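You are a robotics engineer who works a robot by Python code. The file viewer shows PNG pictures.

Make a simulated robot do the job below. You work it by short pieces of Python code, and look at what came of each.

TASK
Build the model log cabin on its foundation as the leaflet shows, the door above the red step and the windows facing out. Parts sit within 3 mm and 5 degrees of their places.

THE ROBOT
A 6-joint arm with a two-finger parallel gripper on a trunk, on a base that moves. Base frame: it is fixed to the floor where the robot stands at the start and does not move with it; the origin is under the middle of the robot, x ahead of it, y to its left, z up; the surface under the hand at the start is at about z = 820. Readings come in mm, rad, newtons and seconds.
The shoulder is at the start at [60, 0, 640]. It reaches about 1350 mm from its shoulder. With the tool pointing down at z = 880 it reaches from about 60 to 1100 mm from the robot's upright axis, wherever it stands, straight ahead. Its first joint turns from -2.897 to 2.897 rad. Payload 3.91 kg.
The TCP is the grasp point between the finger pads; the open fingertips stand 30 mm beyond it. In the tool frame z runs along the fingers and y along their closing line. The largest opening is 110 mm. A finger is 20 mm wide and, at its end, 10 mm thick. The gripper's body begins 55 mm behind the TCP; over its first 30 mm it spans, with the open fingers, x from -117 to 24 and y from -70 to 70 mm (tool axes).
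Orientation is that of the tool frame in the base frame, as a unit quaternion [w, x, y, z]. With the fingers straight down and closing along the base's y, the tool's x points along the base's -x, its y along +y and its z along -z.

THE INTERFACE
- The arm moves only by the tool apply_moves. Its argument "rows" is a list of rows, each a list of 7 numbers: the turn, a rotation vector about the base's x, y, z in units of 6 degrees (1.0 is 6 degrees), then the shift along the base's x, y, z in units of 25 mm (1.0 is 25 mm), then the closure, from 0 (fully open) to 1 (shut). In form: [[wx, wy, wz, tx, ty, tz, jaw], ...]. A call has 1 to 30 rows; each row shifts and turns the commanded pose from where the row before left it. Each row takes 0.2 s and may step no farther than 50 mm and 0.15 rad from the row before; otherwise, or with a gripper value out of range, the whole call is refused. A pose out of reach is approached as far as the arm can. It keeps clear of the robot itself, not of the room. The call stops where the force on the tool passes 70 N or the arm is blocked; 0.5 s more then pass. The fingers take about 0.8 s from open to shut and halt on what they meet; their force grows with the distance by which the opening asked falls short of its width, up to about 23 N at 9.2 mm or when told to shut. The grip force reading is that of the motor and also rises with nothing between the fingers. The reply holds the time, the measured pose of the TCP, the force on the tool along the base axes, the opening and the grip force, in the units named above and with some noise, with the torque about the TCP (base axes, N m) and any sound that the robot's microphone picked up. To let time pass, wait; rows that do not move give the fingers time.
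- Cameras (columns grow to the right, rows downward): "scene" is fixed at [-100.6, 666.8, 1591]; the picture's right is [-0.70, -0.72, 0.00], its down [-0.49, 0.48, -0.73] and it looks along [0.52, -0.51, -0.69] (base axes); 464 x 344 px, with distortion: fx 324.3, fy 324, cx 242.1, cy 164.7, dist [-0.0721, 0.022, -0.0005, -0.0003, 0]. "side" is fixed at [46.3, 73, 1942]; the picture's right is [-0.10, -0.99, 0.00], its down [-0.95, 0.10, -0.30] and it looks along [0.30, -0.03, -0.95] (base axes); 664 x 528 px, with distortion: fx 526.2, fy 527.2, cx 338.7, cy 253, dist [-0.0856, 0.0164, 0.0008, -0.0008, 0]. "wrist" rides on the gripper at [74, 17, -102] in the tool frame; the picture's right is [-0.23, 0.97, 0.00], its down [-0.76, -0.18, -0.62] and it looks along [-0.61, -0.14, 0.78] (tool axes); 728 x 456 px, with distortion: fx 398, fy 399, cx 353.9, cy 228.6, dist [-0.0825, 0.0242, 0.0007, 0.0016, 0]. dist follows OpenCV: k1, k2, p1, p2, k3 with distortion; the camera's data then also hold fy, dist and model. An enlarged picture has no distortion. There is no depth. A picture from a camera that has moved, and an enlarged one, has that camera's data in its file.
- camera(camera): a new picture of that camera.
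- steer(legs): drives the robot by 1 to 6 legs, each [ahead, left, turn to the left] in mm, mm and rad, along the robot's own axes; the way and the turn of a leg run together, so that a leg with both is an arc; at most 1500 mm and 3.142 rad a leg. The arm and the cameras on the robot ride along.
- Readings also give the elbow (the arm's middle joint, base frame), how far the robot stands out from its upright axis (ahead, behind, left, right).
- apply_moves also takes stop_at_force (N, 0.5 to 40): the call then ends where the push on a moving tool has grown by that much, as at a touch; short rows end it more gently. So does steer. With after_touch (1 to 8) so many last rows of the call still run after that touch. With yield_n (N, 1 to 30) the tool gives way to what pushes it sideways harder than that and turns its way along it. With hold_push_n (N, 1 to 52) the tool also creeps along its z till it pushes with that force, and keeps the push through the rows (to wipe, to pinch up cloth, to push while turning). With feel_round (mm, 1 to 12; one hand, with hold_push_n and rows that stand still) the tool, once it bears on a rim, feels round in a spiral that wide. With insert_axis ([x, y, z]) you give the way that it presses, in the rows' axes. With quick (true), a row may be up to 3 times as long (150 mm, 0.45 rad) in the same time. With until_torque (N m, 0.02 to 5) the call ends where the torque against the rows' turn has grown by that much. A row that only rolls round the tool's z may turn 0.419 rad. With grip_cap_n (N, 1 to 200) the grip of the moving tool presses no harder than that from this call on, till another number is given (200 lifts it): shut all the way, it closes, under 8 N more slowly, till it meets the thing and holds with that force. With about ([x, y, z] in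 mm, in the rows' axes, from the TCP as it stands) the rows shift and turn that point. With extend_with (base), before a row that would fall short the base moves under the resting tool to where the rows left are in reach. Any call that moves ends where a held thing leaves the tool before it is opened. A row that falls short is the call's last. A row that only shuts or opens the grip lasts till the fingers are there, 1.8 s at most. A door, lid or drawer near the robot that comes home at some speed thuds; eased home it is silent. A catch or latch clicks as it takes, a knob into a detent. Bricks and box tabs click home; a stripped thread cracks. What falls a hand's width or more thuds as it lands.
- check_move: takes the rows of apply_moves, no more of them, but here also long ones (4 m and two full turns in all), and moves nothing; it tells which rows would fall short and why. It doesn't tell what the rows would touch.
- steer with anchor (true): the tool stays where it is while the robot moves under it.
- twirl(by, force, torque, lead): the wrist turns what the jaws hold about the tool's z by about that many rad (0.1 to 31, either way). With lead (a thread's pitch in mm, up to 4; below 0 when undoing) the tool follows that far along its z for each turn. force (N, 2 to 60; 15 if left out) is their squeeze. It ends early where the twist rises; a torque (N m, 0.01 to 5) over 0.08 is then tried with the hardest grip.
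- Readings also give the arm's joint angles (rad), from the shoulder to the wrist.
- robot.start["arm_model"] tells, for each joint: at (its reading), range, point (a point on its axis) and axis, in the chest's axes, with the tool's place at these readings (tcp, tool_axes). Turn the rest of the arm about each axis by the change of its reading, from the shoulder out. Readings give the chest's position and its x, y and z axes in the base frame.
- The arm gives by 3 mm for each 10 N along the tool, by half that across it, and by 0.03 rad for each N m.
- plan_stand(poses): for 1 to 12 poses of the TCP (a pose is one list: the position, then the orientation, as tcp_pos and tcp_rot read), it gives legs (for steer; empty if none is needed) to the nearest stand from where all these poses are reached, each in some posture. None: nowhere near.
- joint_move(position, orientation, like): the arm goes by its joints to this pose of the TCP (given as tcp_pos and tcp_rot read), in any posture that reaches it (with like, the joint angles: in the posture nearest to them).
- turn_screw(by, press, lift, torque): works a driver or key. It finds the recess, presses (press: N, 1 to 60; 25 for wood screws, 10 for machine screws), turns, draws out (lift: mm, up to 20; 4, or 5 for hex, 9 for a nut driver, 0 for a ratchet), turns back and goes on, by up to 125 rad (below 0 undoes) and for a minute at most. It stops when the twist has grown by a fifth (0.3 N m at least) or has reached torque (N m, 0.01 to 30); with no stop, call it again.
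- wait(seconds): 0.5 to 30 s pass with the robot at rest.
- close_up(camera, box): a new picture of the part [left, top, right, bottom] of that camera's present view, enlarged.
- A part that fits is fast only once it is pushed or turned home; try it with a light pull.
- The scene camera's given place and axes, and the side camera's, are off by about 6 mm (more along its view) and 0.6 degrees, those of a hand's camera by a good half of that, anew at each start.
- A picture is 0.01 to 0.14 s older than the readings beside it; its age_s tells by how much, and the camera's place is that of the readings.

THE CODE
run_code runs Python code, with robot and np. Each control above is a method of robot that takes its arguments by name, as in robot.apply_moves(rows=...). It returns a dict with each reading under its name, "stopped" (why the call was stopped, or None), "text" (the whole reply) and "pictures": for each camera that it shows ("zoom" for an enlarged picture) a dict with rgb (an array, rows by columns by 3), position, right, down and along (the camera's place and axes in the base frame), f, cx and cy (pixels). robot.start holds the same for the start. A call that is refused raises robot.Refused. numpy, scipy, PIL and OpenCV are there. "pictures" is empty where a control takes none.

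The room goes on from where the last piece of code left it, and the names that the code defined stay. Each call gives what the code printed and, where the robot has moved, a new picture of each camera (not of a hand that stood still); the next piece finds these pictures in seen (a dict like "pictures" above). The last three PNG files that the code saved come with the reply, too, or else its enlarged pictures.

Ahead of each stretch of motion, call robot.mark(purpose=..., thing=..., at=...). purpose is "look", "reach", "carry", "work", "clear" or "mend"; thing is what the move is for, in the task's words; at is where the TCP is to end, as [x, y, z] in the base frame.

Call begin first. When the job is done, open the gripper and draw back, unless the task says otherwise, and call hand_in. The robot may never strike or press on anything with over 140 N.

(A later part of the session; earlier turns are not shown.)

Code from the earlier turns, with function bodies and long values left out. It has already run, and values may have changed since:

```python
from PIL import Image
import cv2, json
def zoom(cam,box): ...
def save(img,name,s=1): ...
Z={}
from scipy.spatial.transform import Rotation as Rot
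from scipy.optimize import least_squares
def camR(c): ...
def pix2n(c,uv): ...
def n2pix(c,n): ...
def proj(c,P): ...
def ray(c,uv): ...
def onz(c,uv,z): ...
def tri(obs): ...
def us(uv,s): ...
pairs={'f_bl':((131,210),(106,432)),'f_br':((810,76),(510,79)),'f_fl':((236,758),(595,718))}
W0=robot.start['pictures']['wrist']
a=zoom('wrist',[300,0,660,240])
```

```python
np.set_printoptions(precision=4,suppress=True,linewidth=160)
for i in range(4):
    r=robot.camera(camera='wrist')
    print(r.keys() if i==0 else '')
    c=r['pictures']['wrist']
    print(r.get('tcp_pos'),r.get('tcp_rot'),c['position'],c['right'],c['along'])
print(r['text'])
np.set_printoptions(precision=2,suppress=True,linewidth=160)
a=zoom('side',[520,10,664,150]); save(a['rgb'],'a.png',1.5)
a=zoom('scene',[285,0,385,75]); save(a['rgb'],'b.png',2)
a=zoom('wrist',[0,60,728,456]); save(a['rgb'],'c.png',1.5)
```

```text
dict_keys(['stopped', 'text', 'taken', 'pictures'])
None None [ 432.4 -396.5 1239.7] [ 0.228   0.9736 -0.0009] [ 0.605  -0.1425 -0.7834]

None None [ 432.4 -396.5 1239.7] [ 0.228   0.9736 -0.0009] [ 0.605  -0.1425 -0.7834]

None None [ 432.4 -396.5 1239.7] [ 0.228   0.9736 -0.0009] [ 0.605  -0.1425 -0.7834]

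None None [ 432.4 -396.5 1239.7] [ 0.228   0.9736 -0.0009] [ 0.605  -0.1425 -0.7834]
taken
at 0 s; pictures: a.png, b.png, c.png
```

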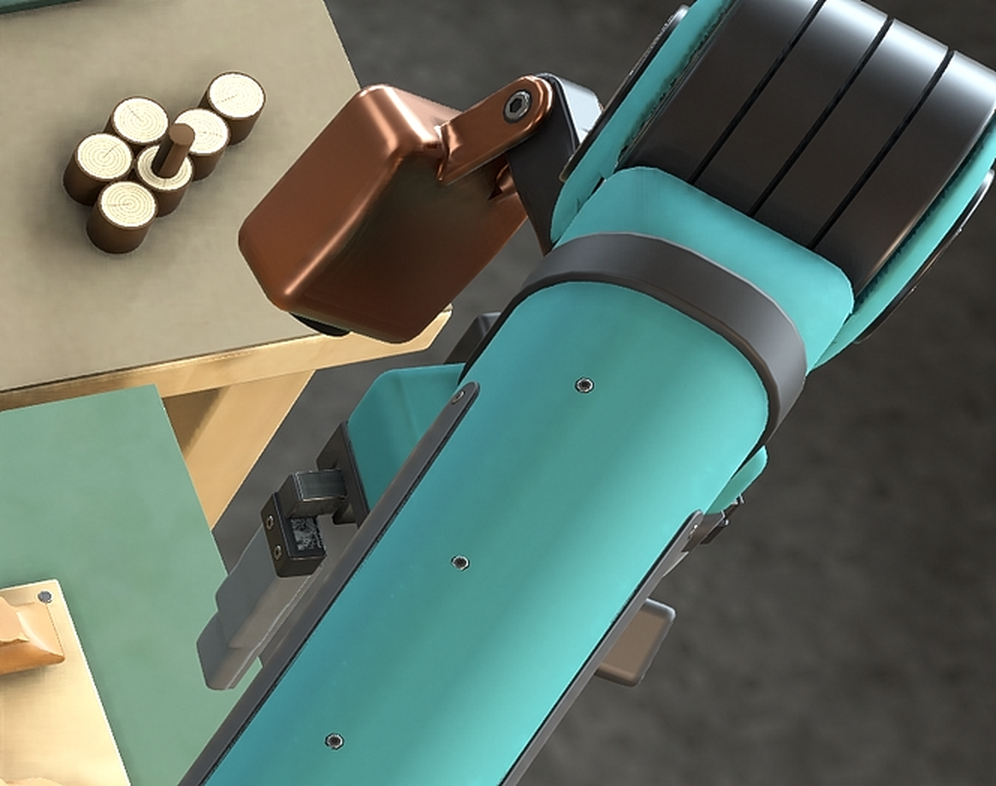

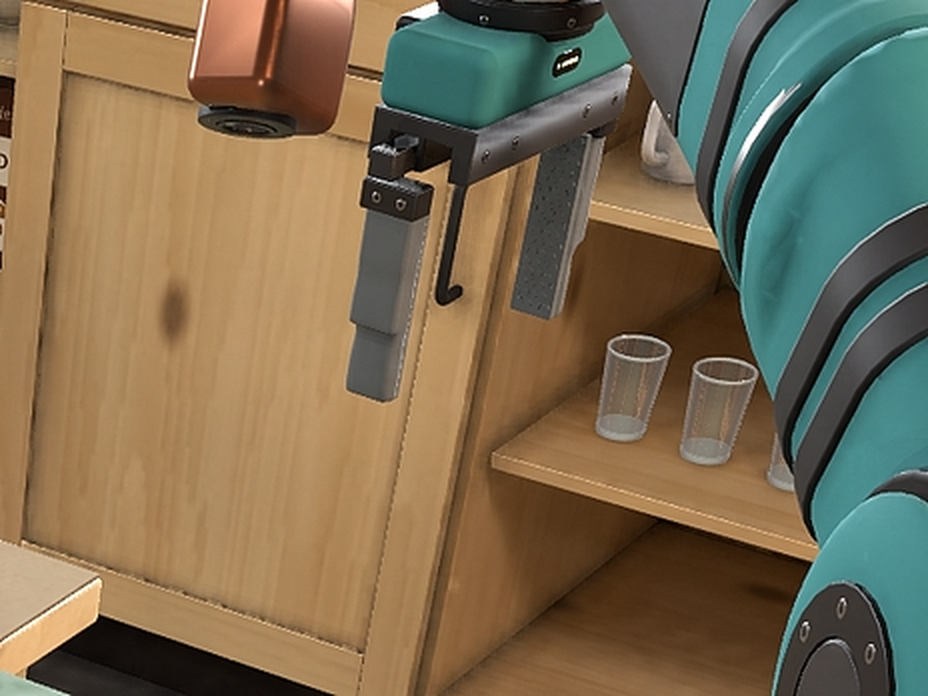

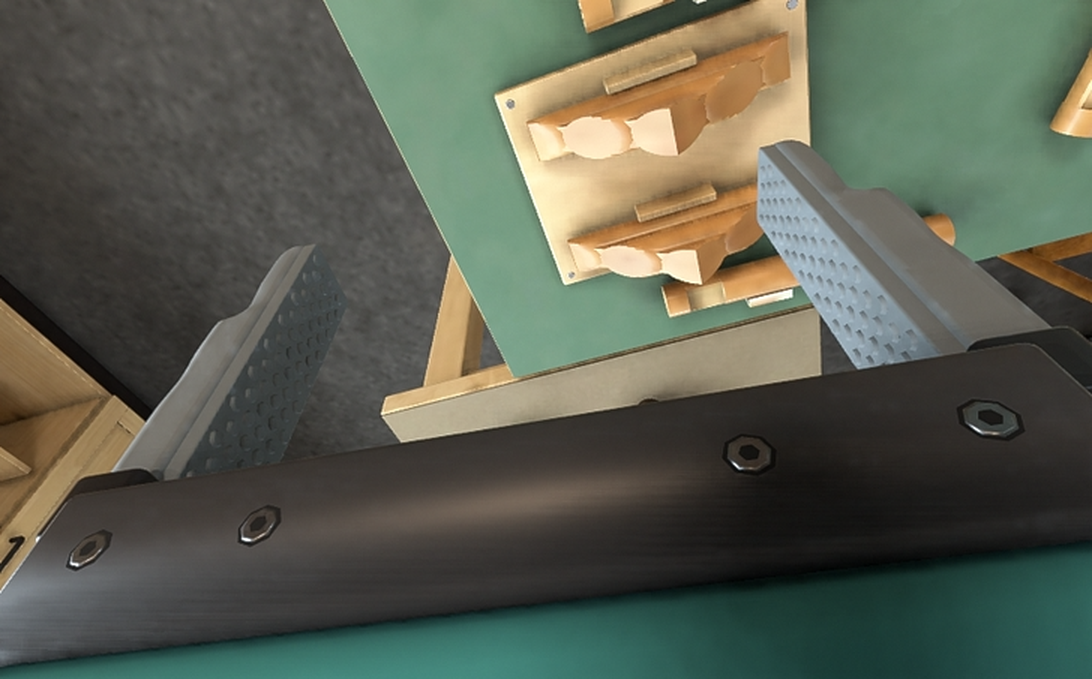

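```python
from PIL import ImageDraw
import scipy.ndimage as ndi, os, glob
SIZE={'side':(664,528),'scene':(464,344),'wrist':(728,456)}
C0={k:{a:b for a,b in v.items() if a!='rgb'} for k,v in robot.start['pictures'].items()}
def zoom_at(cam,uv,k=6):
    W,H=SIZE[cam]; w,h=W/k,H/k
    l=int(round(np.clip(uv[0]-w/2,0,W-w))); t=int(round(np.clip(uv[1]-h/2,0,H-h)))
    return zoom(cam,[l,t,min(W,l+int(w)),min(H,t+int(h))])
def crop(z,uv,h):
    x,y=int(round(uv[0])),int(round(uv[1])); im=np.pad(z['rgb'],((h+200,h+200),(h+200,h+200),(0,0)),mode='edge')
    return im[y+200:y+2*h+201,x+200:x+2*h+201],np.array([x-h,y-h])
def screw(cam,full,uv,h=30):
    z=zoom_at(cam,uv); n=pix2n(full,uv); p=n2pix(z,n)[0]
    for it in range(2):
        im,o=crop(z,p,h); f=cv2.GaussianBlur(im.astype(np.float32),(0,0),0.8)
        s=(f[...,2]+4)/(f[...,0]+4); v=f.mean(2)
        return z,im,o
def montage(tiles,name,cols=5,s=3):
    h=max(t[0].shape[0] for t in tiles)*s; w=max(t[0].shape[1] for t in tiles)*s
    M=Image.new('RGB',(w*min(cols,len(tiles)),h*((len(tiles)+cols-1)//cols)))
    for i,(im,lab,pts) in enumerate(tiles):
        I=Image.fromarray(im).resize((im.shape[1]*s,im.shape[0]*s),Image.BICUBIC); d=ImageDraw.Draw(I)
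        for p in pts:
            x,y=(np.array(p)+.5)*s-.5; d.line([x-5,y,x+5,y],fill=(255,0,0)); d.line([x,y-5,x,y+5],fill=(255,0,0))
        d.text((2,2),lab,fill=(255,255,0)); M.paste(I,((i%cols)*w,(i//cols)*h))
    M.save(name)
def full_from(z,cam,uv,s): return n2pix(C0[cam],pix2n(z,us(uv,s)))[0]
feat=[('side','f_bl',full_from(Z['found'],'side',(131,210),1.6)),('side','f_br',full_from(Z['found'],'side',(810,76),1.6)),('side','f_fl',full_from(Z['found'],'side',(236,758),1.6)),
('side','g_bl',full_from(Z['right'],'side',(369,273),1.6)),('side','g_fl',full_from(Z['right'],'side',(472,615),1.6)),('side','g_br',full_from(Z['right'],'side',(832,187),1.6)),
('side','c_fl',full_from(Z['roof'],'side',(814,414),1.6)),('side','c_fr',full_from(Z['roof'],'side',(923,393),1.6)),
('scene','f_bl',full_from(Z['s_found'],'scene',(106,432),2.3)),('scene','f_br',full_from(Z['s_found'],'scene',(510,79),2.3)),('scene','f_fl',full_from(Z['s_found'],'scene',(595,718),2.3)),('scene','f_fr',full_from(Z['s_found'],'scene',(971,299),2.3)),
('scene','g_bl',full_from(Z['s_right'],'scene',(247,304),2.3)),('scene','g_fl',full_from(Z['s_right'],'scene',(466,398),2.3)),('scene','g_fr',full_from(Z['s_right'],'scene',(641,256),2.3)),('scene','c_fr',full_from(Z['s_right'],'scene',(975,334),2.3)),
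('wrist','g_fr',(337,70)),('wrist','g_fl',(532,6)),('wrist','g_br',(381,191))]
T=[];SC=[]
for cam,n,uv in feat:
    z,im,o=screw(cam,C0[cam],uv,h=32); SC.append((cam,n,z,im,o)); T.append((im,cam+' '+n,[(32,32)]))
montage(T,'a.png',cols=5,s=3)
```

```text
at 0 s; pictures: a.png
```

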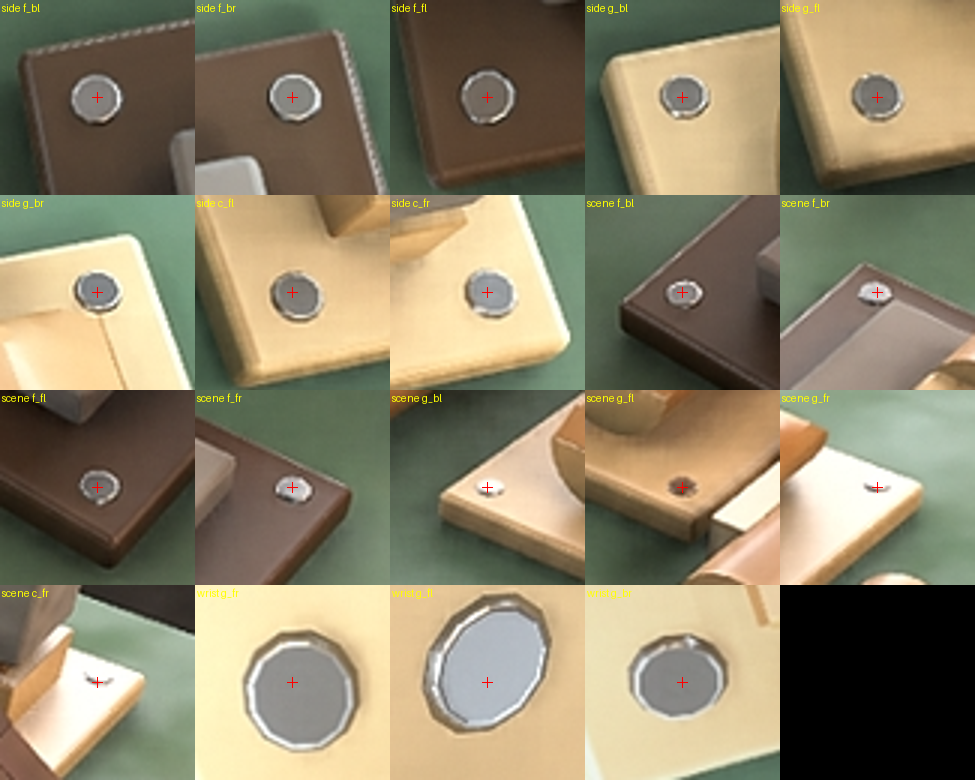

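```python
picks=[(96.5,99),(295.5,97.5),(488,97),(685,95.5),(878,96),(98.5,290.5),(297.5,295.5),(491.5,292.5),(684,292.5),(875,291.5),(99.5,485.5),(294,487.5),(489,485),(683,485),(876,483),(97,676),(300.5,694),(490.5,665),(678,681)]
OBS=[]  # (camname, camdict, name, n)
def strip(z): return {k:v for k,v in z.items() if k!='rgb'}
for i,((cam,n,z,im,o),p) in enumerate(zip(SC,picks)):
    q=us(np.array(p)-[195*(i%5),195*(i//5)],3)+o
    OBS.append((cam,strip(z),n,pix2n(z,q)[0]))
def q2R(q): return Rot.from_quat([q[1],q[2],q[3],q[0]]).as_matrix()
P0=np.array(robot.start['tcp_pos']);R0=q2R(robot.start['tcp_rot'])
tips={'Lp':(10,55,30),'Lm':(-10,55,30),'Rp':(10,-55,30),'Rm':(-10,-55,30)}
T=[];FT=[]
for cam,h in (('wrist',140),):
  for side in 'LR':
    P=[P0+R0@np.array(tips[side+e]) for e in 'pm']
    uv=proj(C0[cam],P).mean(0); z=zoom_at(cam,uv,5); p=proj(z,P); im,o=crop(z,p.mean(0),h); T.append((im,cam+side,p-o)); FT.append((cam,z,o))
montage(T,'a.png',cols=2,s=2)
T=[]
for cam,h in (('scene',45),('side',45)):
  for side in 'LR':
    P=[P0+R0@np.array(tips[side+e]) for e in 'pm']
    uv=proj(C0[cam],P).mean(0); z=zoom_at(cam,uv,6); p=proj(z,P); im,o=crop(z,p.mean(0),h+15); T.append((im,cam+side,p-o)); FT.append((cam,z,o))
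montage(T,'b.png',cols=2,s=4)
```

```text
at 0 s; pictures: a.png, b.png
```

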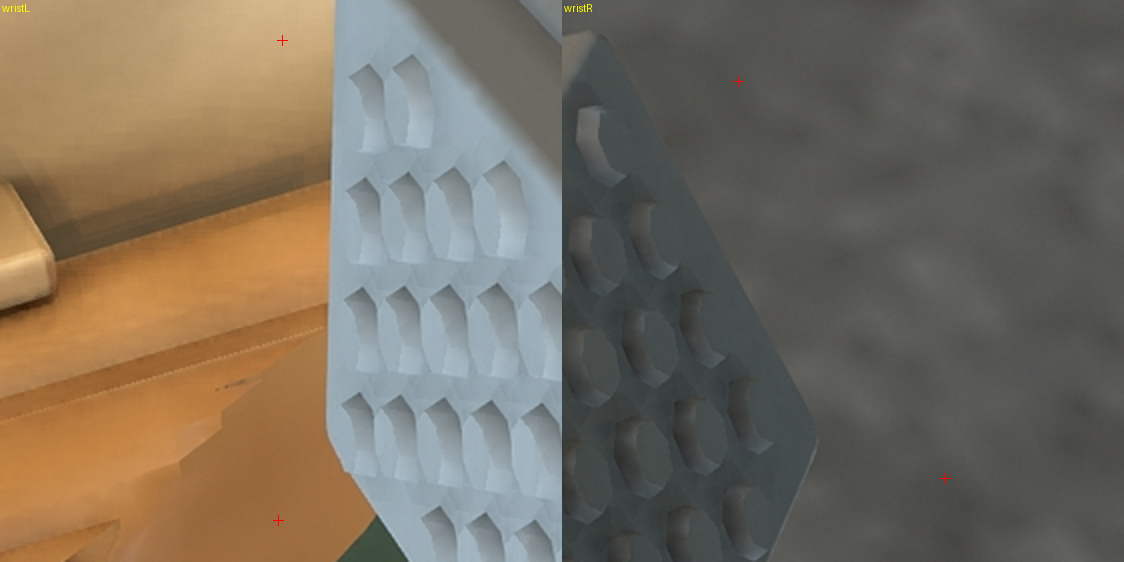

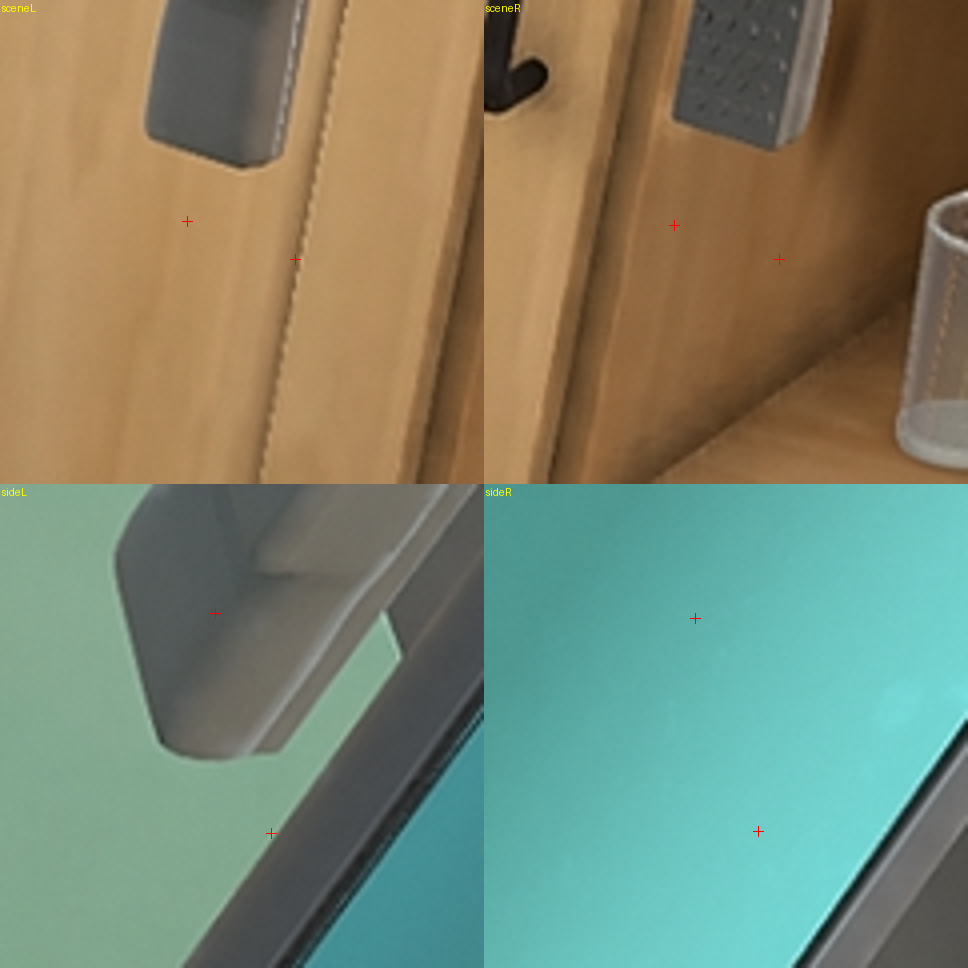

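```python
FT2=[]
for i,(b) in enumerate(([470,85,600,166],[130,160,260,241])):
    z=zoom('wrist',b); FT2.append(z); save(z['rgb'],'ab'[i]+'.png',1.5)
```

```text
at 0 s; pictures: a.png, b.png
```

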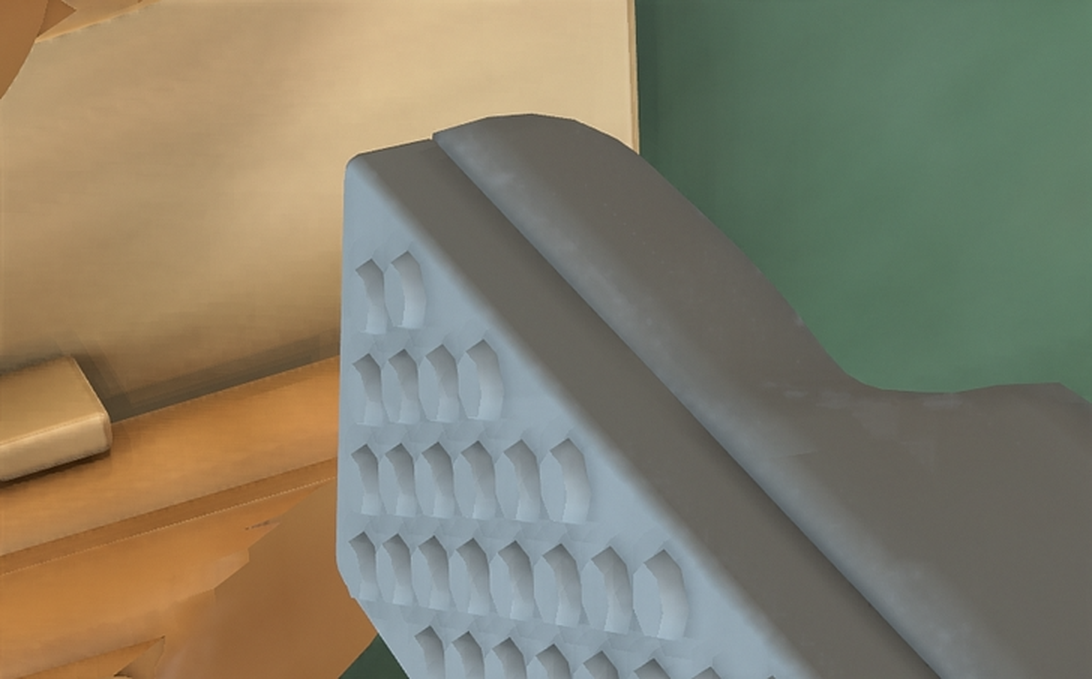

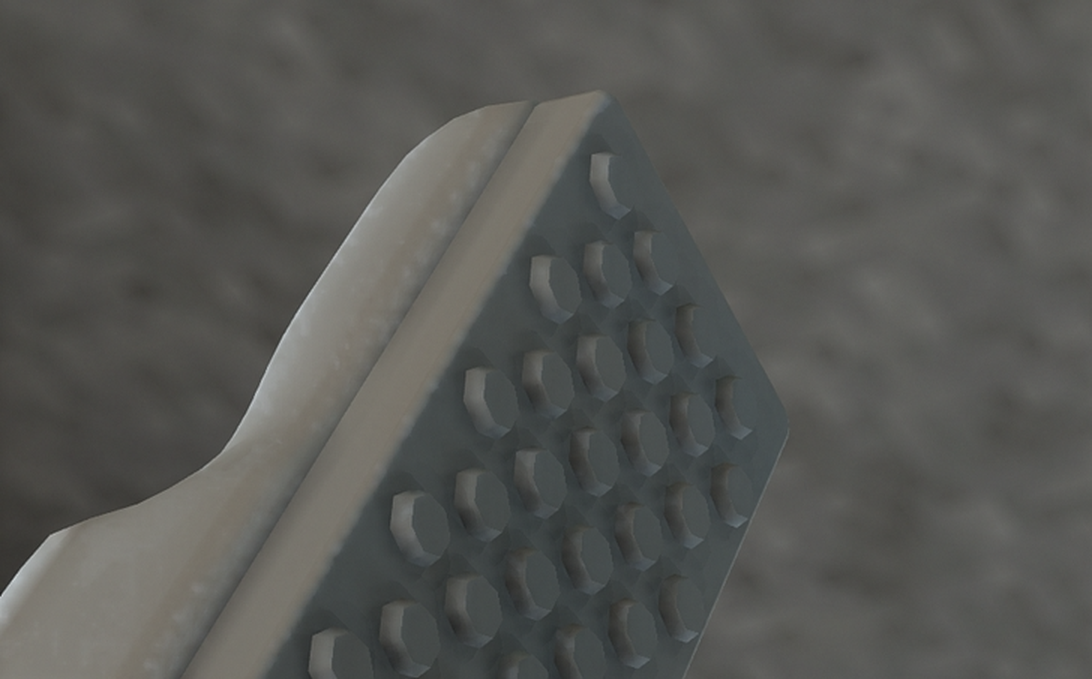

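```python
TOBS=[] # (cam, camdict, (sx,sy), n, P,R,width, sigma_mm)
for z,items in ((FT2[0],[((1,1),(345,157)),((-1,1),(335,570))]),(FT2[1],[((1,-1),(604,88)),((-1,-1),(791,428))])):
    for s,p in items: TOBS.append(('wrist',strip(z),s,pix2n(z,us(p,1.5))[0],P0,R0,110,0.25))
cam,z,o=FT[3]
for s,p in (((-1,-1),(671,122)),((1,-1),(774,152))): TOBS.append(('scene',strip(z),s,pix2n(z,us(np.array(p)-[484,0],4)+o)[0],P0,R0,110,1.0))
cam,z,o=FT[2]
TOBS.append(('scene',strip(z),(1,1),pix2n(z,us((283,156),4)+o)[0],P0,R0,110,1.0))
cam,z,o=FT[4]
TOBS.append(('side',strip(z),(1,1),pix2n(z,us(np.array((279,751))-[0,484],4)+o)[0],P0,R0,110,1.0))
CAL={'side':np.zeros(7),'scene':np.zeros(7),'wrist':np.zeros(7)}
def corr(cam,c,d=None):
    d=CAL[cam] if d is None else d
    R=camR(c); c2=dict(c); c2['position']=np.array(c['position'])+R@d[:3]; R2=R@Rot.from_rotvec(d[3:6]).as_matrix()
    c2['right'],c2['down'],c2['along']=R2.T; c2['f']=c['f']*(1+d[6])
    if 'fy' in c: c2['fy']=c['fy']*(1+d[6])
    return c2
PTS={}
def BA(verbose=True,extra=None):
    names=sorted({o[2] for o in OBS})
    # per-pose nuisance for wrist views
    poses=sorted({tuple(np.round(o[1]['position'],1)) for o in OBS if o[0]=='wrist'})
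    pidx={p:i for i,p in enumerate(poses)}
    Rs=[camR(o[1]) for o in OBS]; TR=[camR(o[1]) for o in TOBS]
    init=[]
    for n in names:
        if n in PTS: init.append(PTS[n]); continue
        o=[o for o in OBS if o[2]==n][0]; c=corr(o[0],o[1]); d=camR(c)@np.r_[o[3],1]; init.append(c['position']+d*(830-c['position'][2])/d[2])
    x0=np.r_[CAL['side'],CAL['scene'],CAL['wrist'],[10,0.3,30],[830,830,830],np.ravel(init),np.zeros(6*len(poses))]
    def res(x,det=False):
        D={'side':x[:7],'scene':x[7:14],'wrist':x[14:21]}; hw,dy,zz=x[21:24]; zp=dict(zip('fgc',x[24:27]))
        P=dict(zip(names,x[27:27+3*len(names)].reshape(-1,3))); N=x[27+3*len(names):].reshape(-1,6)
        dR={k:Rot.from_rotvec(v[3:6]).as_matrix() for k,v in D.items()}; NR=Rot.from_rotvec(N[:,3:]).as_matrix()
        r=[];dd=[]
        def pr(cam,c,R,X,nu=True):
            q=R.T@(X-c['position'])
            if cam=='wrist' and nu:
                i=pidx[tuple(np.round(c['position'],1))]; q=NR[i].T@(q-N[i,:3])
            q=dR[cam].T@(q-D[cam][:3]); return q[:2]/q[2]*(1+D[cam][6]),q[2]
        for o,R in zip(OBS,Rs):
            n,d=pr(o[0],o[1],R,P[o[2]]); e=(n-o[3])*d; sg={'side':.25,'scene':.5,'wrist':.15}[o[0]]*(o[4] if len(o)>4 else 1); r+=list(e/sg); dd.append((o[0],o[2],e))
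        for o,R in zip(TOBS,TR):
            X=o[4]+o[5]@np.array([o[2][0]*hw,o[2][1]*(o[6]/2+dy),zz]); n,d=pr(o[0],o[1],R,X,False); e=(n-o[3])*d; r+=list(e/o[7]); dd.append((o[0],o[2],e))
        for k,(sp,sa) in {'side':(5,.008),'scene':(5,.008),'wrist':(3,.005)}.items():
            r+=list(D[k][:3]/[sp,sp,sp*2])+list(D[k][3:6]/sa)+[D[k][6]/.003]
        r+=[(hw-10)/.5,(dy-.3)/.4,(zz-30)/.7]
        r+=list((N/[.3,.3,.3,.0008,.0008,.0008]).ravel())
        for n in names:
            if n[1]=='_' and n[0] in zp: r.append((P[n][2]-zp[n[0]])/.1)
        r+=[(zp['f']-zp['g'])/1.5,(zp['c']-zp['g'])/1.,(zp['f']-828)/10]
        for p in 'fg':
            if all(p+'_'+k in P for k in ('bl','br','fl','fr')):
                a,b,c,d=[P[p+'_'+k][:2] for k in ('bl','br','fl','fr')]
                r+=list((a-b-c+d)/.1)+[((a-b)@(a-c))/np.linalg.norm(a-b)/.1]
        if extra: r+=extra(P,zp)
        if det: return D,P,dd,N
        return np.array(r)
    s=least_squares(res,x0,x_scale='jac')
    D,P,dd,N=res(s.x,True); CAL.update({k:v.copy() for k,v in D.items()}); PTS.update(P)
    sd=np.sqrt(np.diag(np.linalg.pinv(s.jac.T@s.jac)))
    print('cost',s.cost,'n',len(s.fun)-len(s.x),'finger',s.x[21:24],'z',s.x[24:27],sd[24:27])
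    for k,v in D.items(): print(k,v[:3],np.degrees(v[3:6]),round(v[6],4))
    if verbose:
        for i,n in enumerate(names): print(n,P[n],sd[27+3*i:30+3*i])
        for d in dd: 
            if np.abs(d[2]).max()>.35: print(d)
        print(np.c_[N[:,:3],np.degrees(N[:,3:])])
BA()
```

```text
cost 4.279698515241852 n 40 finger [ 9.72  0.52 29.89] z [828.03 827.98 828.27] [2.06 2.04 2.17]
side [0.07 0.27 0.65] [-0.29 -0.03  0.11] -0.0001
scene [1.58 2.25 4.34] [-0.38 -0.09  0.5 ] 0.0007
wrist [1.48 0.91 8.23] [-0.13  0.18  0.06] -0.0005
c_fl [ 362.6  -459.31  828.27] [1.02 1.31 2.17]
c_fr [ 367.14 -505.13  828.27] [1.   1.47 2.17]
f_bl [426.04 142.42 828.03] [1.56 2.64 2.06]
f_br [ 451.53 -108.28  828.03] [1.17 1.55 2.06]
f_fl [225.3  122.01 828.03] [1.9  2.57 2.06]
f_fr [ 250.79 -128.69  828.03] [1.53 1.55 2.06]
g_bl [ 685.16 -233.11  827.97] [1.69 1.2  2.05]
g_br [ 704.47 -423.89  827.98] [1.66 1.13 2.05]
g_fl [ 533.98 -248.41  827.97] [1.06 1.07 2.04]
g_fr [ 553.3  -439.18  827.98] [1.   1.03 2.05]
('scene', (-1, -1), array([-0.05, -0.56]))
[[ 0.01  0.03 -0.03 -0.    0.    0.  ]]
at 0 s; pictures: none, as the robot has not moved
```

```python
def cz(cam,z): return corr(cam,z)
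ZT=820.5
def ends(zk,a,b,s=1.6,z=835):
    P=onz(cz('side',Z[zk]),us([a,b],s),z); c=P.mean(0); d=P[1]-P[0]
    return np.array([c[0],c[1],z,np.arctan2(d[1],d[0]),np.linalg.norm(d)])
LOG={'S1':ends('mid',(680,750),(732,145)),'W1':ends('mid',(268,772),(358,168)),
'S2':ends('left',(383,492),(490,92)),'W2':ends('left',(845,692),(956,275)),
'L1':ends('left',(697,703),(641,168)),'L2':ends('left',(237,708),(94,197)),
'D1':ends('right',(632,104),(83,196)),'D2':ends('right',(835,640),(258,757))}
for k,v in LOG.items(): print(k,v[:3],np.degrees(v[3]),v[4])
def zoom_pts(cam,P,full=None,m=6):
    full=full or (C0[cam] if cam!='wrist' else curw())
    uv=proj(corr(cam,full),P); W,H=SIZE[cam]
    l,t=uv.min(0)-m; r,b=uv.max(0)+m
    w=max(r-l,(b-t)*W/H,W/6); h=w*H/W; w=min(w,W); h=min(h,H)
    l=np.clip((l+r)/2-w/2,0,W-w); t=np.clip((t+b)/2-h/2,0,H-h)
    return zoom(cam,[int(l),int(t),int(min(W,l+w)),int(min(H,t+h))])
def curw(): return strip(robot.camera(camera='wrist')['pictures']['wrist'])
def logbox(p,r=18):
    a=np.array([np.cos(p[3]),np.sin(p[3]),0]); n=np.array([-a[1],a[0],0])
    return np.array([p[:3]+a*s*p[4]/2+n*t*r+[0,0,u*r] for s in(-1,1) for t in(-1,1) for u in(-1,1)])
def log_sil(p,rad,c,notch=None):
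    # silhouette sample points (3D) and tangents
    a=np.array([np.cos(p[3]),np.sin(p[3]),0]); n=np.array([-a[1],a[0],0]); up=np.array([0,0,1.]); L=p[4]
    v=c['position']-p[:3]; vp=v-(v@a)*a; d=np.linalg.norm(vp); e1=vp/d; e2=np.cross(a,e1); ph=np.arccos(rad/d)
    X=[];Tn=[]
    ss=[s for s in np.linspace(-L/2+3,L/2-3,40) if not (L/2-52<abs(s)<L/2-16)]
    for sg in(-1,1):
        o=rad*(np.cos(ph)*e1+sg*np.sin(ph)*e2)
        for s in ss: X.append(p[:3]+a*s+o); Tn.append(a)
    for sg in(-1,1):
        E=p[:3]+a*sg*L/2; facing=(c['position']-E)@a*sg>0
        for t in np.linspace(-1.15,1.15,15):
            tt=t+(np.pi if facing else 0)
            X.append(E+rad*(np.cos(tt)*e1+np.sin(tt)*e2)); Tn.append(-np.sin(tt)*e1+np.cos(tt)*e2)
    return np.array(X),np.array(Tn)
def rg(z):
    f=z['rgb'].astype(np.float32); return cv2.GaussianBlur(f[...,0]-f[...,1],(0,0),.7)
def edge_meas(F,c,X,Tn,inside,rng,thr=2):
    u=proj(c,X); t=proj(c,X+Tn*.5)-u; t/=np.linalg.norm(t,axis=1,keepdims=True); nn=np.c_[-t[:,1],t[:,0]]
    ci=proj(c,inside); nn*=np.sign(np.sum(nn*(u-ci),1))[:,None]
    s=np.arange(-rng,rng+.01,.25); pr=0
    for k in(-1.5,0,1.5):
        G=u[:,None]+nn[:,None]*s[None,:,None]+k*t[:,None]; pr=pr+ndi.map_coordinates(F,[G[...,1],G[...,0]],order=1,cval=np.nan)/3
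    g=-np.gradient(pr,axis=1)*4; ok=~np.isnan(g).any(1); g=np.nan_to_num(g); i=g.argmax(1); m=[]
    for j,ii in enumerate(i):
        lo,hi=max(0,ii-6),min(len(s),ii+7); w=np.clip(g[j,lo:hi]-.3*g[j,ii],0,None); m.append((w@s[lo:hi])/(w.sum()+1e-9))
    ok&=(g.max(1)>thr)&(i>0)&(i<len(s)-1)
    return u+nn*np.array(m)[:,None],nn,ok
def fit_log(p0,views,rad=15,free=(0,1,2,3,4,5),name=None,rng0=4):
    x=np.r_[p0[:5],rad].astype(float); free=list(free); Fs=[rg(z) for cam,z in views]; cs=[cz(cam,z) for cam,z in views]
    for rmm in (rng0,2,1.2):
        M=[]
        for F,c in zip(Fs,cs):
            X,Tn=log_sil(x,x[5],c); a=np.array([np.cos(x[3]),np.sin(x[3]),0]); ins=x[:3]+np.clip((X-x[:3])@a,-x[4]/2+20,x[4]/2-20)[:,None]*a
            sc=c['f']/((x[:3]-c['position'])@c['along']); M.append(edge_meas(F,c,X,Tn,ins,max(3,rmm*sc))+(sc,))
        def res(y):
            xx=x.copy(); xx[free]=y; r=[]
            for c,(m,nn,ok,sc) in zip(cs,M):
                r.append((np.sum((proj(c,log_sil(xx,xx[5],c)[0])-m)*nn,1)/sc)[ok])
            return np.concatenate(r)
        s=least_squares(res,x[free],loss='cauchy',f_scale=.3,x_scale=np.array([1,1,1,.01,1,1])[free]); x[free]=s.x
    if name:
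        ims=[]
        for (cam,z),c,(m,nn,ok,sc) in zip(views,cs,M):
            im=z['rgb'].copy()
            for q in proj(c,log_sil(x,x[5],c)[0]): cv2.circle(im,(int(round(q[0])),int(round(q[1]))),1,(0,0,255),-1)
            ims.append(im)
        h=max(i.shape[0] for i in ims); save(np.hstack([np.pad(i,((0,h-i.shape[0]),(0,0),(0,0))) for i in ims]),name)
    return x,np.median(np.abs(s.fun)),len(s.fun)
LV={}
for k,p in LOG.items():
    LV[k]=[(cam,zoom_pts(cam,logbox(p))) for cam in('side','scene')]
    x,e,n=fit_log(p,LV[k],name={'S1':'a.png','L2':'b.png','D2':'c.png'}.get(k),rng0=5); print(k,x[:3],np.degrees(x[3]).round(2),x[4:],round(e,2),n); LOG[k]=x
```

```text
S1 [575.08 -31.02 835.  ] -11.162468684046479 176.2442243600231
W1 [579.47  72.67 835.  ] -12.979535794175886 175.99661688667567
S2 [394.47 403.1  835.  ] -15.258013778145585 172.9901701601624
W2 [294.56 218.05 835.  ] -18.236735070223272 174.58503455400984
L1 [325.5  310.86 835.  ] 3.779919105215636 224.5892608327727
L2 [339.56 514.04 835.  ] 15.721089824929328 226.75321617550694
D1 [ 736.65 -235.7   835.  ] 94.74373844677876 225.84582575406833
D2 [ 493.99 -268.76  835.  ] 96.18467497323013 226.39268712164986
Traceback (most recent call last):
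  File "code13", line 75, in <module>
    x,e,n=fit_log(p,LV[k],name={'S1':'a.png','L2':'b.png','D2':'c.png'}.get(k),rng0=5); print(k,x[:3],np.degrees(x[3]).round(2),x[4:],round(e,2),n); LOG[k]=x
          ~~~~~~~^^^^^^^^^^^^^^^^^^^^^^^^^^^^^^^^^^^^^^^^^^^^^^^^^^^^^^^^^^^^^^^^^^^^^
  File "code13", line 63, in fit_log
    s=least_squares(res,x[free],loss='cauchy',f_scale=.3,x_scale=np.array([1,1,1,.01,1,1])[free]); x[free]=s.x
  File "code13", line 61, in res
    r.append((np.sum((proj(c,log_sil(xx,xx[5],c)[0])-m)*nn,1)/sc)[ok])
                      ~~~~~~~~~~~~~~~~~~~~~~~~~~~~~~^~
ValueError: operands could not be broadcast together with shapes (110,2) (74,2)
at 0 s; pictures: 054_zoom.png, 055_zoom.png
```

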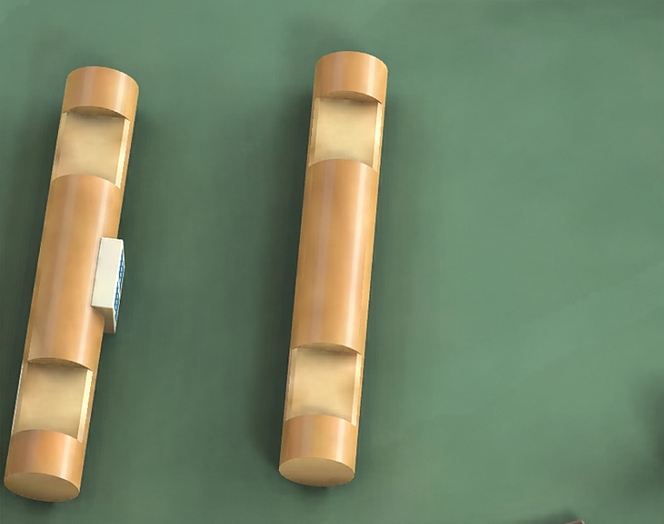

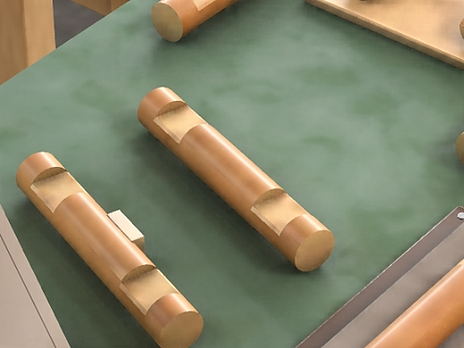

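```python
def log_sil(p,rad,c,notch=None):
    a=np.array([np.cos(p[3]),np.sin(p[3]),0]); L=p[4]
    v=c['position']-p[:3]; vp=v-(v@a)*a; d=np.linalg.norm(vp); e1=vp/d; e2=np.cross(a,e1); ph=np.arccos(rad/d)
    X=[];Tn=[]
    ss=np.r_[np.linspace(-L/2+54,L/2-54,22),L/2-np.array([3,7,11,15]),-L/2+np.array([3,7,11,15])]
    for sg in(-1,1):
        o=rad*(np.cos(ph)*e1+sg*np.sin(ph)*e2)
        for s in ss: X.append(p[:3]+a*s+o); Tn.append(a)
    for sg in(-1,1):
        E=p[:3]+a*sg*L/2; facing=(c['position']-E)@a*sg>0
        for t in np.linspace(-1.15,1.15,15):
            tt=t+(np.pi if facing else 0)
            X.append(E+rad*(np.cos(tt)*e1+np.sin(tt)*e2)); Tn.append(-np.sin(tt)*e1+np.cos(tt)*e2)
    return np.array(X),np.array(Tn)
def clean():
    for f in glob.glob('*_zoom.png'): os.remove(f)
for k,p in LOG.items():
    LV[k]=[(cam,zoom_pts(cam,logbox(p))) for cam in('side','scene')]
for k,p in LOG.items():
    x,e,n=fit_log(p,LV[k],name={'S1':'a.png','L2':'b.png','D2':'c.png'}.get(k),rng0=5); print(k,x[:3],np.degrees(x[3]).round(2),x[4:],round(e,2),n); LOG[k]=x
```

```text
S1 [574.68 -31.08 834.16] -11.19 [175.86  14.68] 0.07 180
W1 [579.23  72.73 833.72] -13.16 [175.9  14.7] 0.07 170
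S2 [394.2  403.58 833.33] -15.17 [176.05  14.76] 0.02 180
W2 [294.36 218.61 833.93] -18.29 [175.96  14.72] 0.03 171
L1 [324.73 310.92 833.65] 3.79 [225.97  14.71] 0.04 180
L2 [338.52 514.68 833.4 ] 15.8 [225.95  14.72] 0.02 180
D1 [ 737.47 -234.98  833.35] 94.81 [226.23  14.67] 0.1 179
D2 [ 493.16 -267.95  834.79] 95.81 [225.77  14.65] 0.1 158
at 0 s; pictures: a.png, b.png, c.png
```

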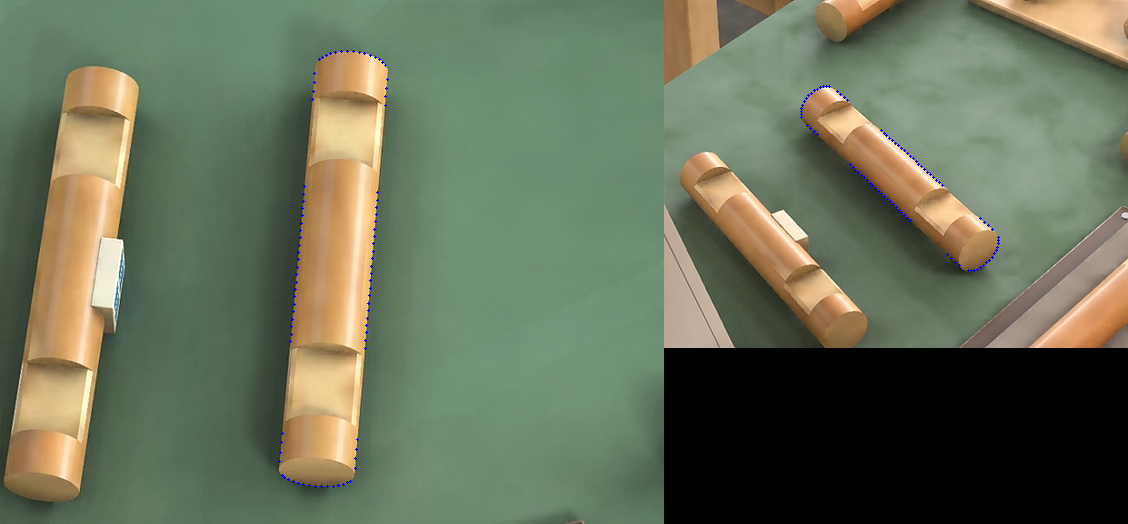

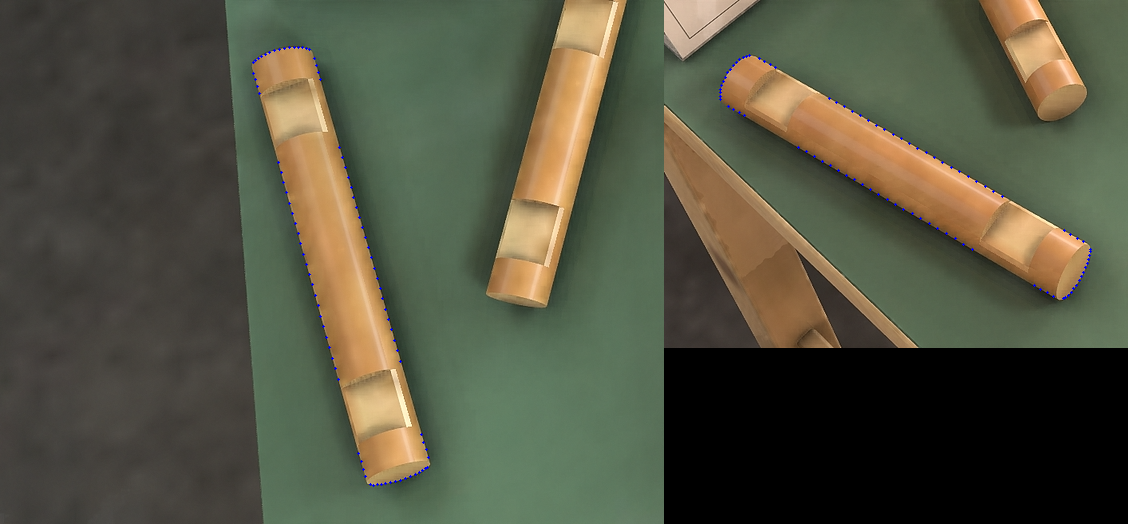

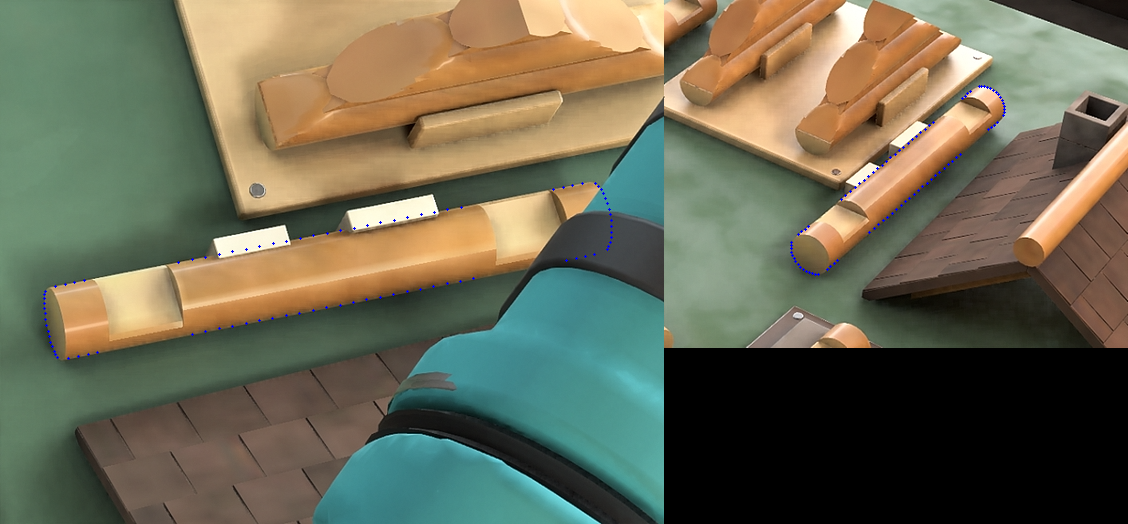

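```python
def found_frame():
    a,b,c,d=[PTS['f_'+k] for k in ('bl','br','fl','fr')]
    C=(a+b+c+d)/4; v=(a+c-b-d)[:2]; u=(a+b-c-d)[:2]
    yaw=(np.arctan2(u[1],u[0])+np.arctan2(v[1],v[0])-np.pi/2)/2
    return C[:2],yaw
FC,FY=found_frame(); print(FC,np.degrees(FY))
def F2B(u,v,z): return np.array([FC[0]+u*np.cos(FY)-v*np.sin(FY),FC[1]+u*np.sin(FY)+v*np.cos(FY),z])
def B2F(P):
    P=np.atleast_2d(P); d=P[:,:2]-FC; return np.c_[d@[np.cos(FY),np.sin(FY)],d@[-np.sin(FY),np.cos(FY)],P[:,2]]
NV={}
ims=[]
for nm,(u,v) in {'bl':(50,77),'br':(50,-77),'fl':(-50,77),'fr':(-50,-77)}.items():
    for cam,h,s in (('side',70,3),('scene',52,4)):
        P=F2B(u,v,842); z=zoom_pts(cam,[P]); c=cz(cam,z); im,o=crop(z,proj(c,P)[0],h); NV[nm,cam]=(z,im,o,s)
montage([(NV[n,'side'][1],n,[]) for n in('bl','br','fl','fr')],'a.png',cols=2,s=3)
montage([(NV[n,'scene'][1],n,[]) for n in('bl','br','fl','fr')],'b.png',cols=2,s=4)
```

```text
[338.42   6.86] 5.805482161823587
at 0 s; pictures: a.png, b.png
```

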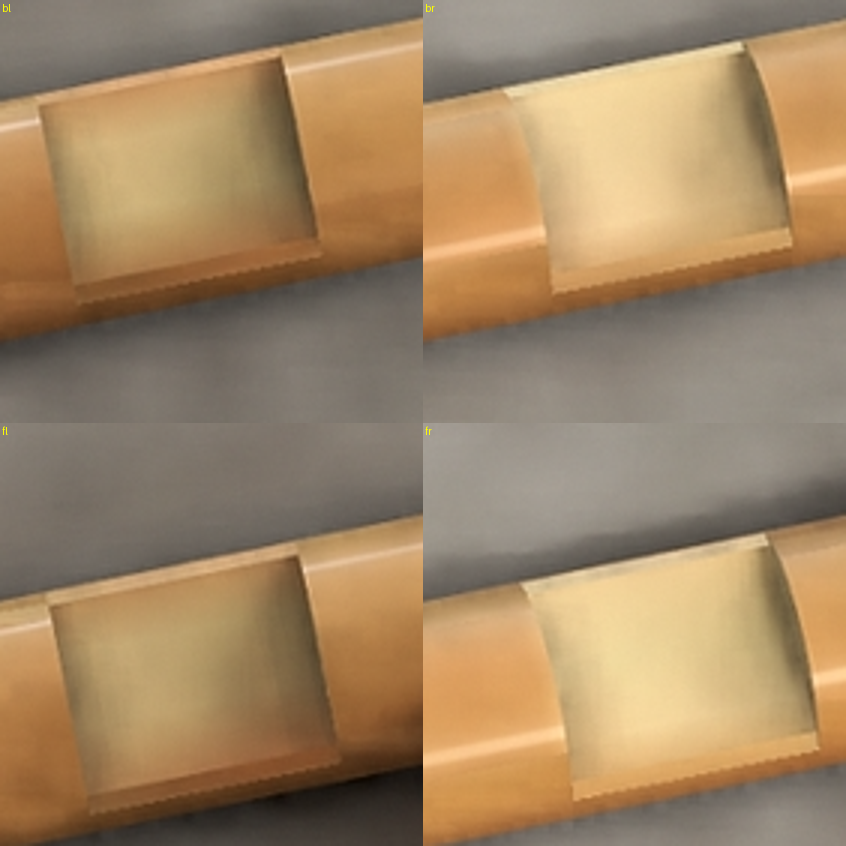

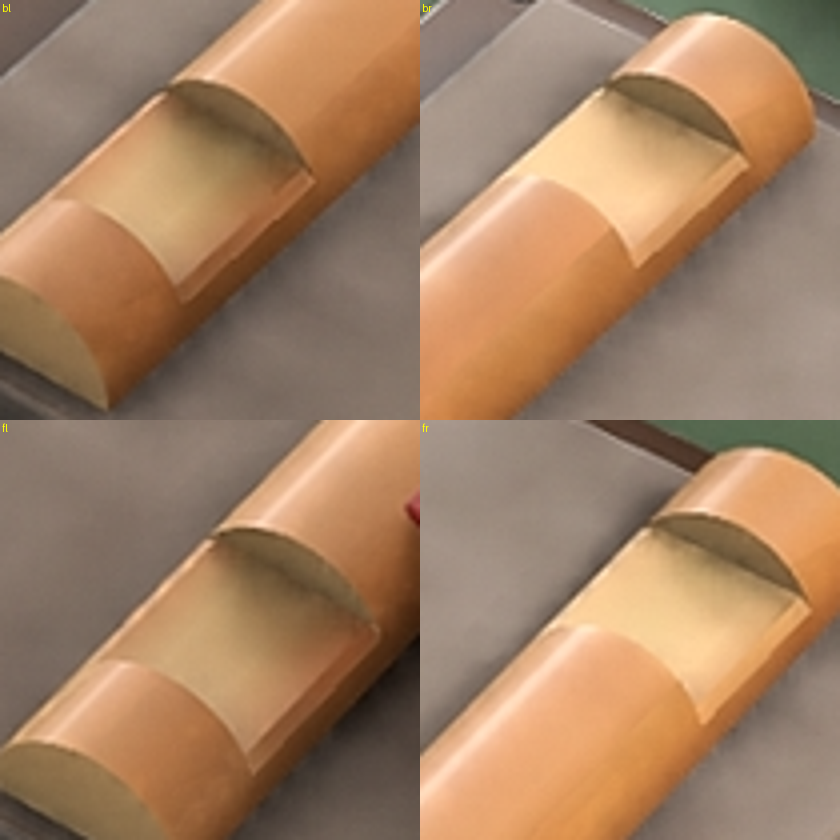

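```python
near={'bl':[((77,303),(183,303)),((321,256),(315,179))],'br':[((553,294),(639,268)),((792,245),(750,164))],'fl':[((91,814),(253,774)),((340,764),(380,630))],'fr':[((573,801),(703,724)),((819,748),(811,607))]}
far={'bl':[(37,97),(282,49)],'br':[(503,91),(744,42)],'fl':[(48,595),(297,544)],'fr':[(522,583),(767,533)]}
def nv(n,cam,p):
    z,im,o,s=NV[n,cam]; w=im.shape[0]*s; return cz(cam,z),us(np.array(p)%w,s)+o
for n in near:
    for (a,b),f in zip(near[n],far[n]):
        P,e=tri([nv(n,'side',a),nv(n,'scene',b)]); c,uv=nv(n,'side',f)
        print(n,B2F(P)[0],e,B2F(onz(c,uv,P[2]))[0])
# other things
def T2(za,a,zb,b,sa=1.6,sb=2.3):
    P,e=tri([(cz('side',Z[za]),us(a,sa)),(cz('scene',Z[zb]),us(b,sb))]); return P,e
for nm,args in {'step fl':('found',(446,665),'s_found',(694,513)),'step fr':('found',(571,641),'s_found',(761,441)),'step bl':('found',(431,590),'s_found',(630,478)),'slab bl':('found',(159,222),'s_found',(146,413)),'slab fl':('found',(254,722),'s_found',(588,671)),
 'gable far peak a':('right',(662,147),'s_right',(366,131)),'gable far peak b':('right',(684,214),'s_right',(417,150)),'gable near a':('right',(742,379),'s_right',(513,185)),'gable near b':('right',(761,450),'s_right',(563,205)),
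 'roof bl':('roof',(45,312),'s_right',(499,545)),'ridge l':('roof',(151,490),'s_right',(705,494)),'chim bl':('roof',(861,262),'s_right',(902,241)),'chim fl':('roof',(890,343),'s_right',(961,259)),'chim fr':('roof',(979,328),'s_right',(990,234))}.items():
    P,e=T2(*args); print(nm,P,e,B2F(P)[0])
print('leaflet')
for a,b in (((46,117),(58,146)),((261,77),(177,82)),((287,201),(221,162)),((107,235),(121,240))):
    print(tri([(corr('side',C0['side']),a),(corr('scene',C0['scene']),b)]))
```

```text
bl [ 41.27  95.19 843.43] [0.08, 0.08] [ 68.17  95.07 843.43]
bl [ 41.06  65.01 843.9 ] [0.09, 0.09] [ 67.93  64.49 843.9 ]
br [ 40.87 -64.62 843.67] [0.17, 0.17] [ 68.   -64.53 843.67]
br [ 41.   -94.86 843.72] [0.16, 0.16] [ 68.12 -95.23 843.72]
fl [-68.61  95.23 843.04] [0.08, 0.08] [-41.53  95.16 843.04]
fl [-68.76  65.25 844.72] [0.28, 0.28] [-41.9   64.86 844.72]
fr [-68.75 -64.61 843.63] [0.05, 0.05] [-41.47 -64.89 843.63]
fr [-68.63 -94.91 844.13] [0.0, 0.0] [-41.6  -95.19 844.13]
step fl [246.01  47.79 851.35] [0.45, 0.45] [-87.79  50.06 851.35]
step fr [250.07   4.9  851.1 ] [0.74, 0.74] [-88.09   6.99 851.1 ]
step bl [271.61  49.91 850.99] [0.21, 0.21] [-62.11  49.59 850.99]
slab bl [417.53 132.16 836.36] [0.38, 0.38] [ 91.38 116.65 836.36]
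slab fl [235.7  114.43 835.98] [0.05, 0.05] [-91.3  117.41 835.98]
gable far peak a [ 684.46 -330.42  901.89] [0.34, 0.34] [ 310.15 -370.56  901.89]
gable far peak b [ 651.93 -333.79  902.37] [2.59, 2.59] [ 277.45 -370.62  902.37]
gable near a [ 584.46 -341.04  902.44] [0.07, 0.07] [ 209.59 -371.01  902.44]
gable near b [ 552.83 -342.59  902.98] [2.02, 2.02] [ 177.97 -369.35  902.98]
roof bl [ 439.87 -159.3   825.06] [0.28, 0.28] [  84.13 -175.57  825.06]
ridge l [ 337.21 -170.68  906.81] [0.03, 0.03] [ -19.15 -176.51  906.81]
chim bl [ 403.73 -460.69  891.59] [0.25, 0.25] [  17.68 -471.76  891.59]
chim fl [ 369.06 -462.54  894.32] [0.03, 0.03] [ -16.99 -470.1   894.32]
chim fr [ 371.65 -497.98  893.77] [0.05, 0.05] [ -18.01 -505.62  893.77]
leaflet
(array([ 640.76,  572.91, 1088.42]), [1.76, 1.76])
(array([ 703.27,  163.01, 1066.31]), [6.04, 6.04])
(array([537.62, 144.31, 816.18]), [2.32, 2.32])
(array([492.56, 558.9 , 826.46]), [0.07, 0.07])
at 0 s; pictures: none, as the robot has not moved
```

```python
cs_=corr('side',C0['side']); cc_=corr('scene',C0['scene'])
E=onz(cs_,[(112,395),(610,291),(300,356)],820); print(E,B2F(E))
Z['arm']=zoom('scene',[270,100,464,320]); im=Z['arm']['rgb'].copy(); c=cz('scene',Z['arm'])
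ch=np.array(robot.start['chest position']); 
for zz in range(640,1231,30):
    t=(zz-640)/590; P=np.array([60.6,-1.3,zz])+np.array([0.734,-.679,0])*0.035*(zz-640)
    q=proj(c,P)[0]; cv2.circle(im,(int(q[0]),int(q[1])),2,(255,0,0) if zz!=820 else (255,255,0),-1)
for a in np.linspace(0,6.28,40):
    q=proj(c,[65+60*np.cos(a),-5+60*np.sin(a),820])[0]; cv2.circle(im,(int(q[0]),int(q[1])),1,(255,255,0),-1)
save(im,'a.png',2.2)
Z['h_side']=zoom('side',[520,10,664,150]); Z['h_scene']=zoom('scene',[285,0,385,75])
for nm,a,b in (('lens',(322,325),(246,122)),):
    P,e=tri([(cz('side',Z['h_side']),us(a,1.5)),(cz('scene',Z['h_scene']),us(b,2))]); print(nm,R0.T@(P-P0),e)
im=Z['h_scene']['rgb'].copy(); im2=Z['h_side']['rgb'].copy()
for I,c in ((im,cz('scene',Z['h_scene'])),(im2,cz('side',Z['h_side']))):
    for zz in (-55,-85):
        q=proj(c,[P0+R0@np.array([x,y,zz]) for x,y in ((24,70),(24,-70),(-117,-70),(-117,70))]); cv2.polylines(I,[q.astype(np.int32)],True,(255,0,0),1)
save(im,'b.png',2); save(im2,'c.png',1.3)
```

```text
[[ 136.06  543.41  820.  ]
 [ 244.51 -556.6   820.  ]
 [ 178.59  142.43  820.  ]] [[-147.05  554.27  820.  ]
 [-150.42 -551.07  820.  ]
 [-145.3   151.03  820.  ]]
lens [-85.6   37.35 -47.4 ] [6.95, 6.95]
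at 0 s; pictures: a.png, b.png, c.png
```

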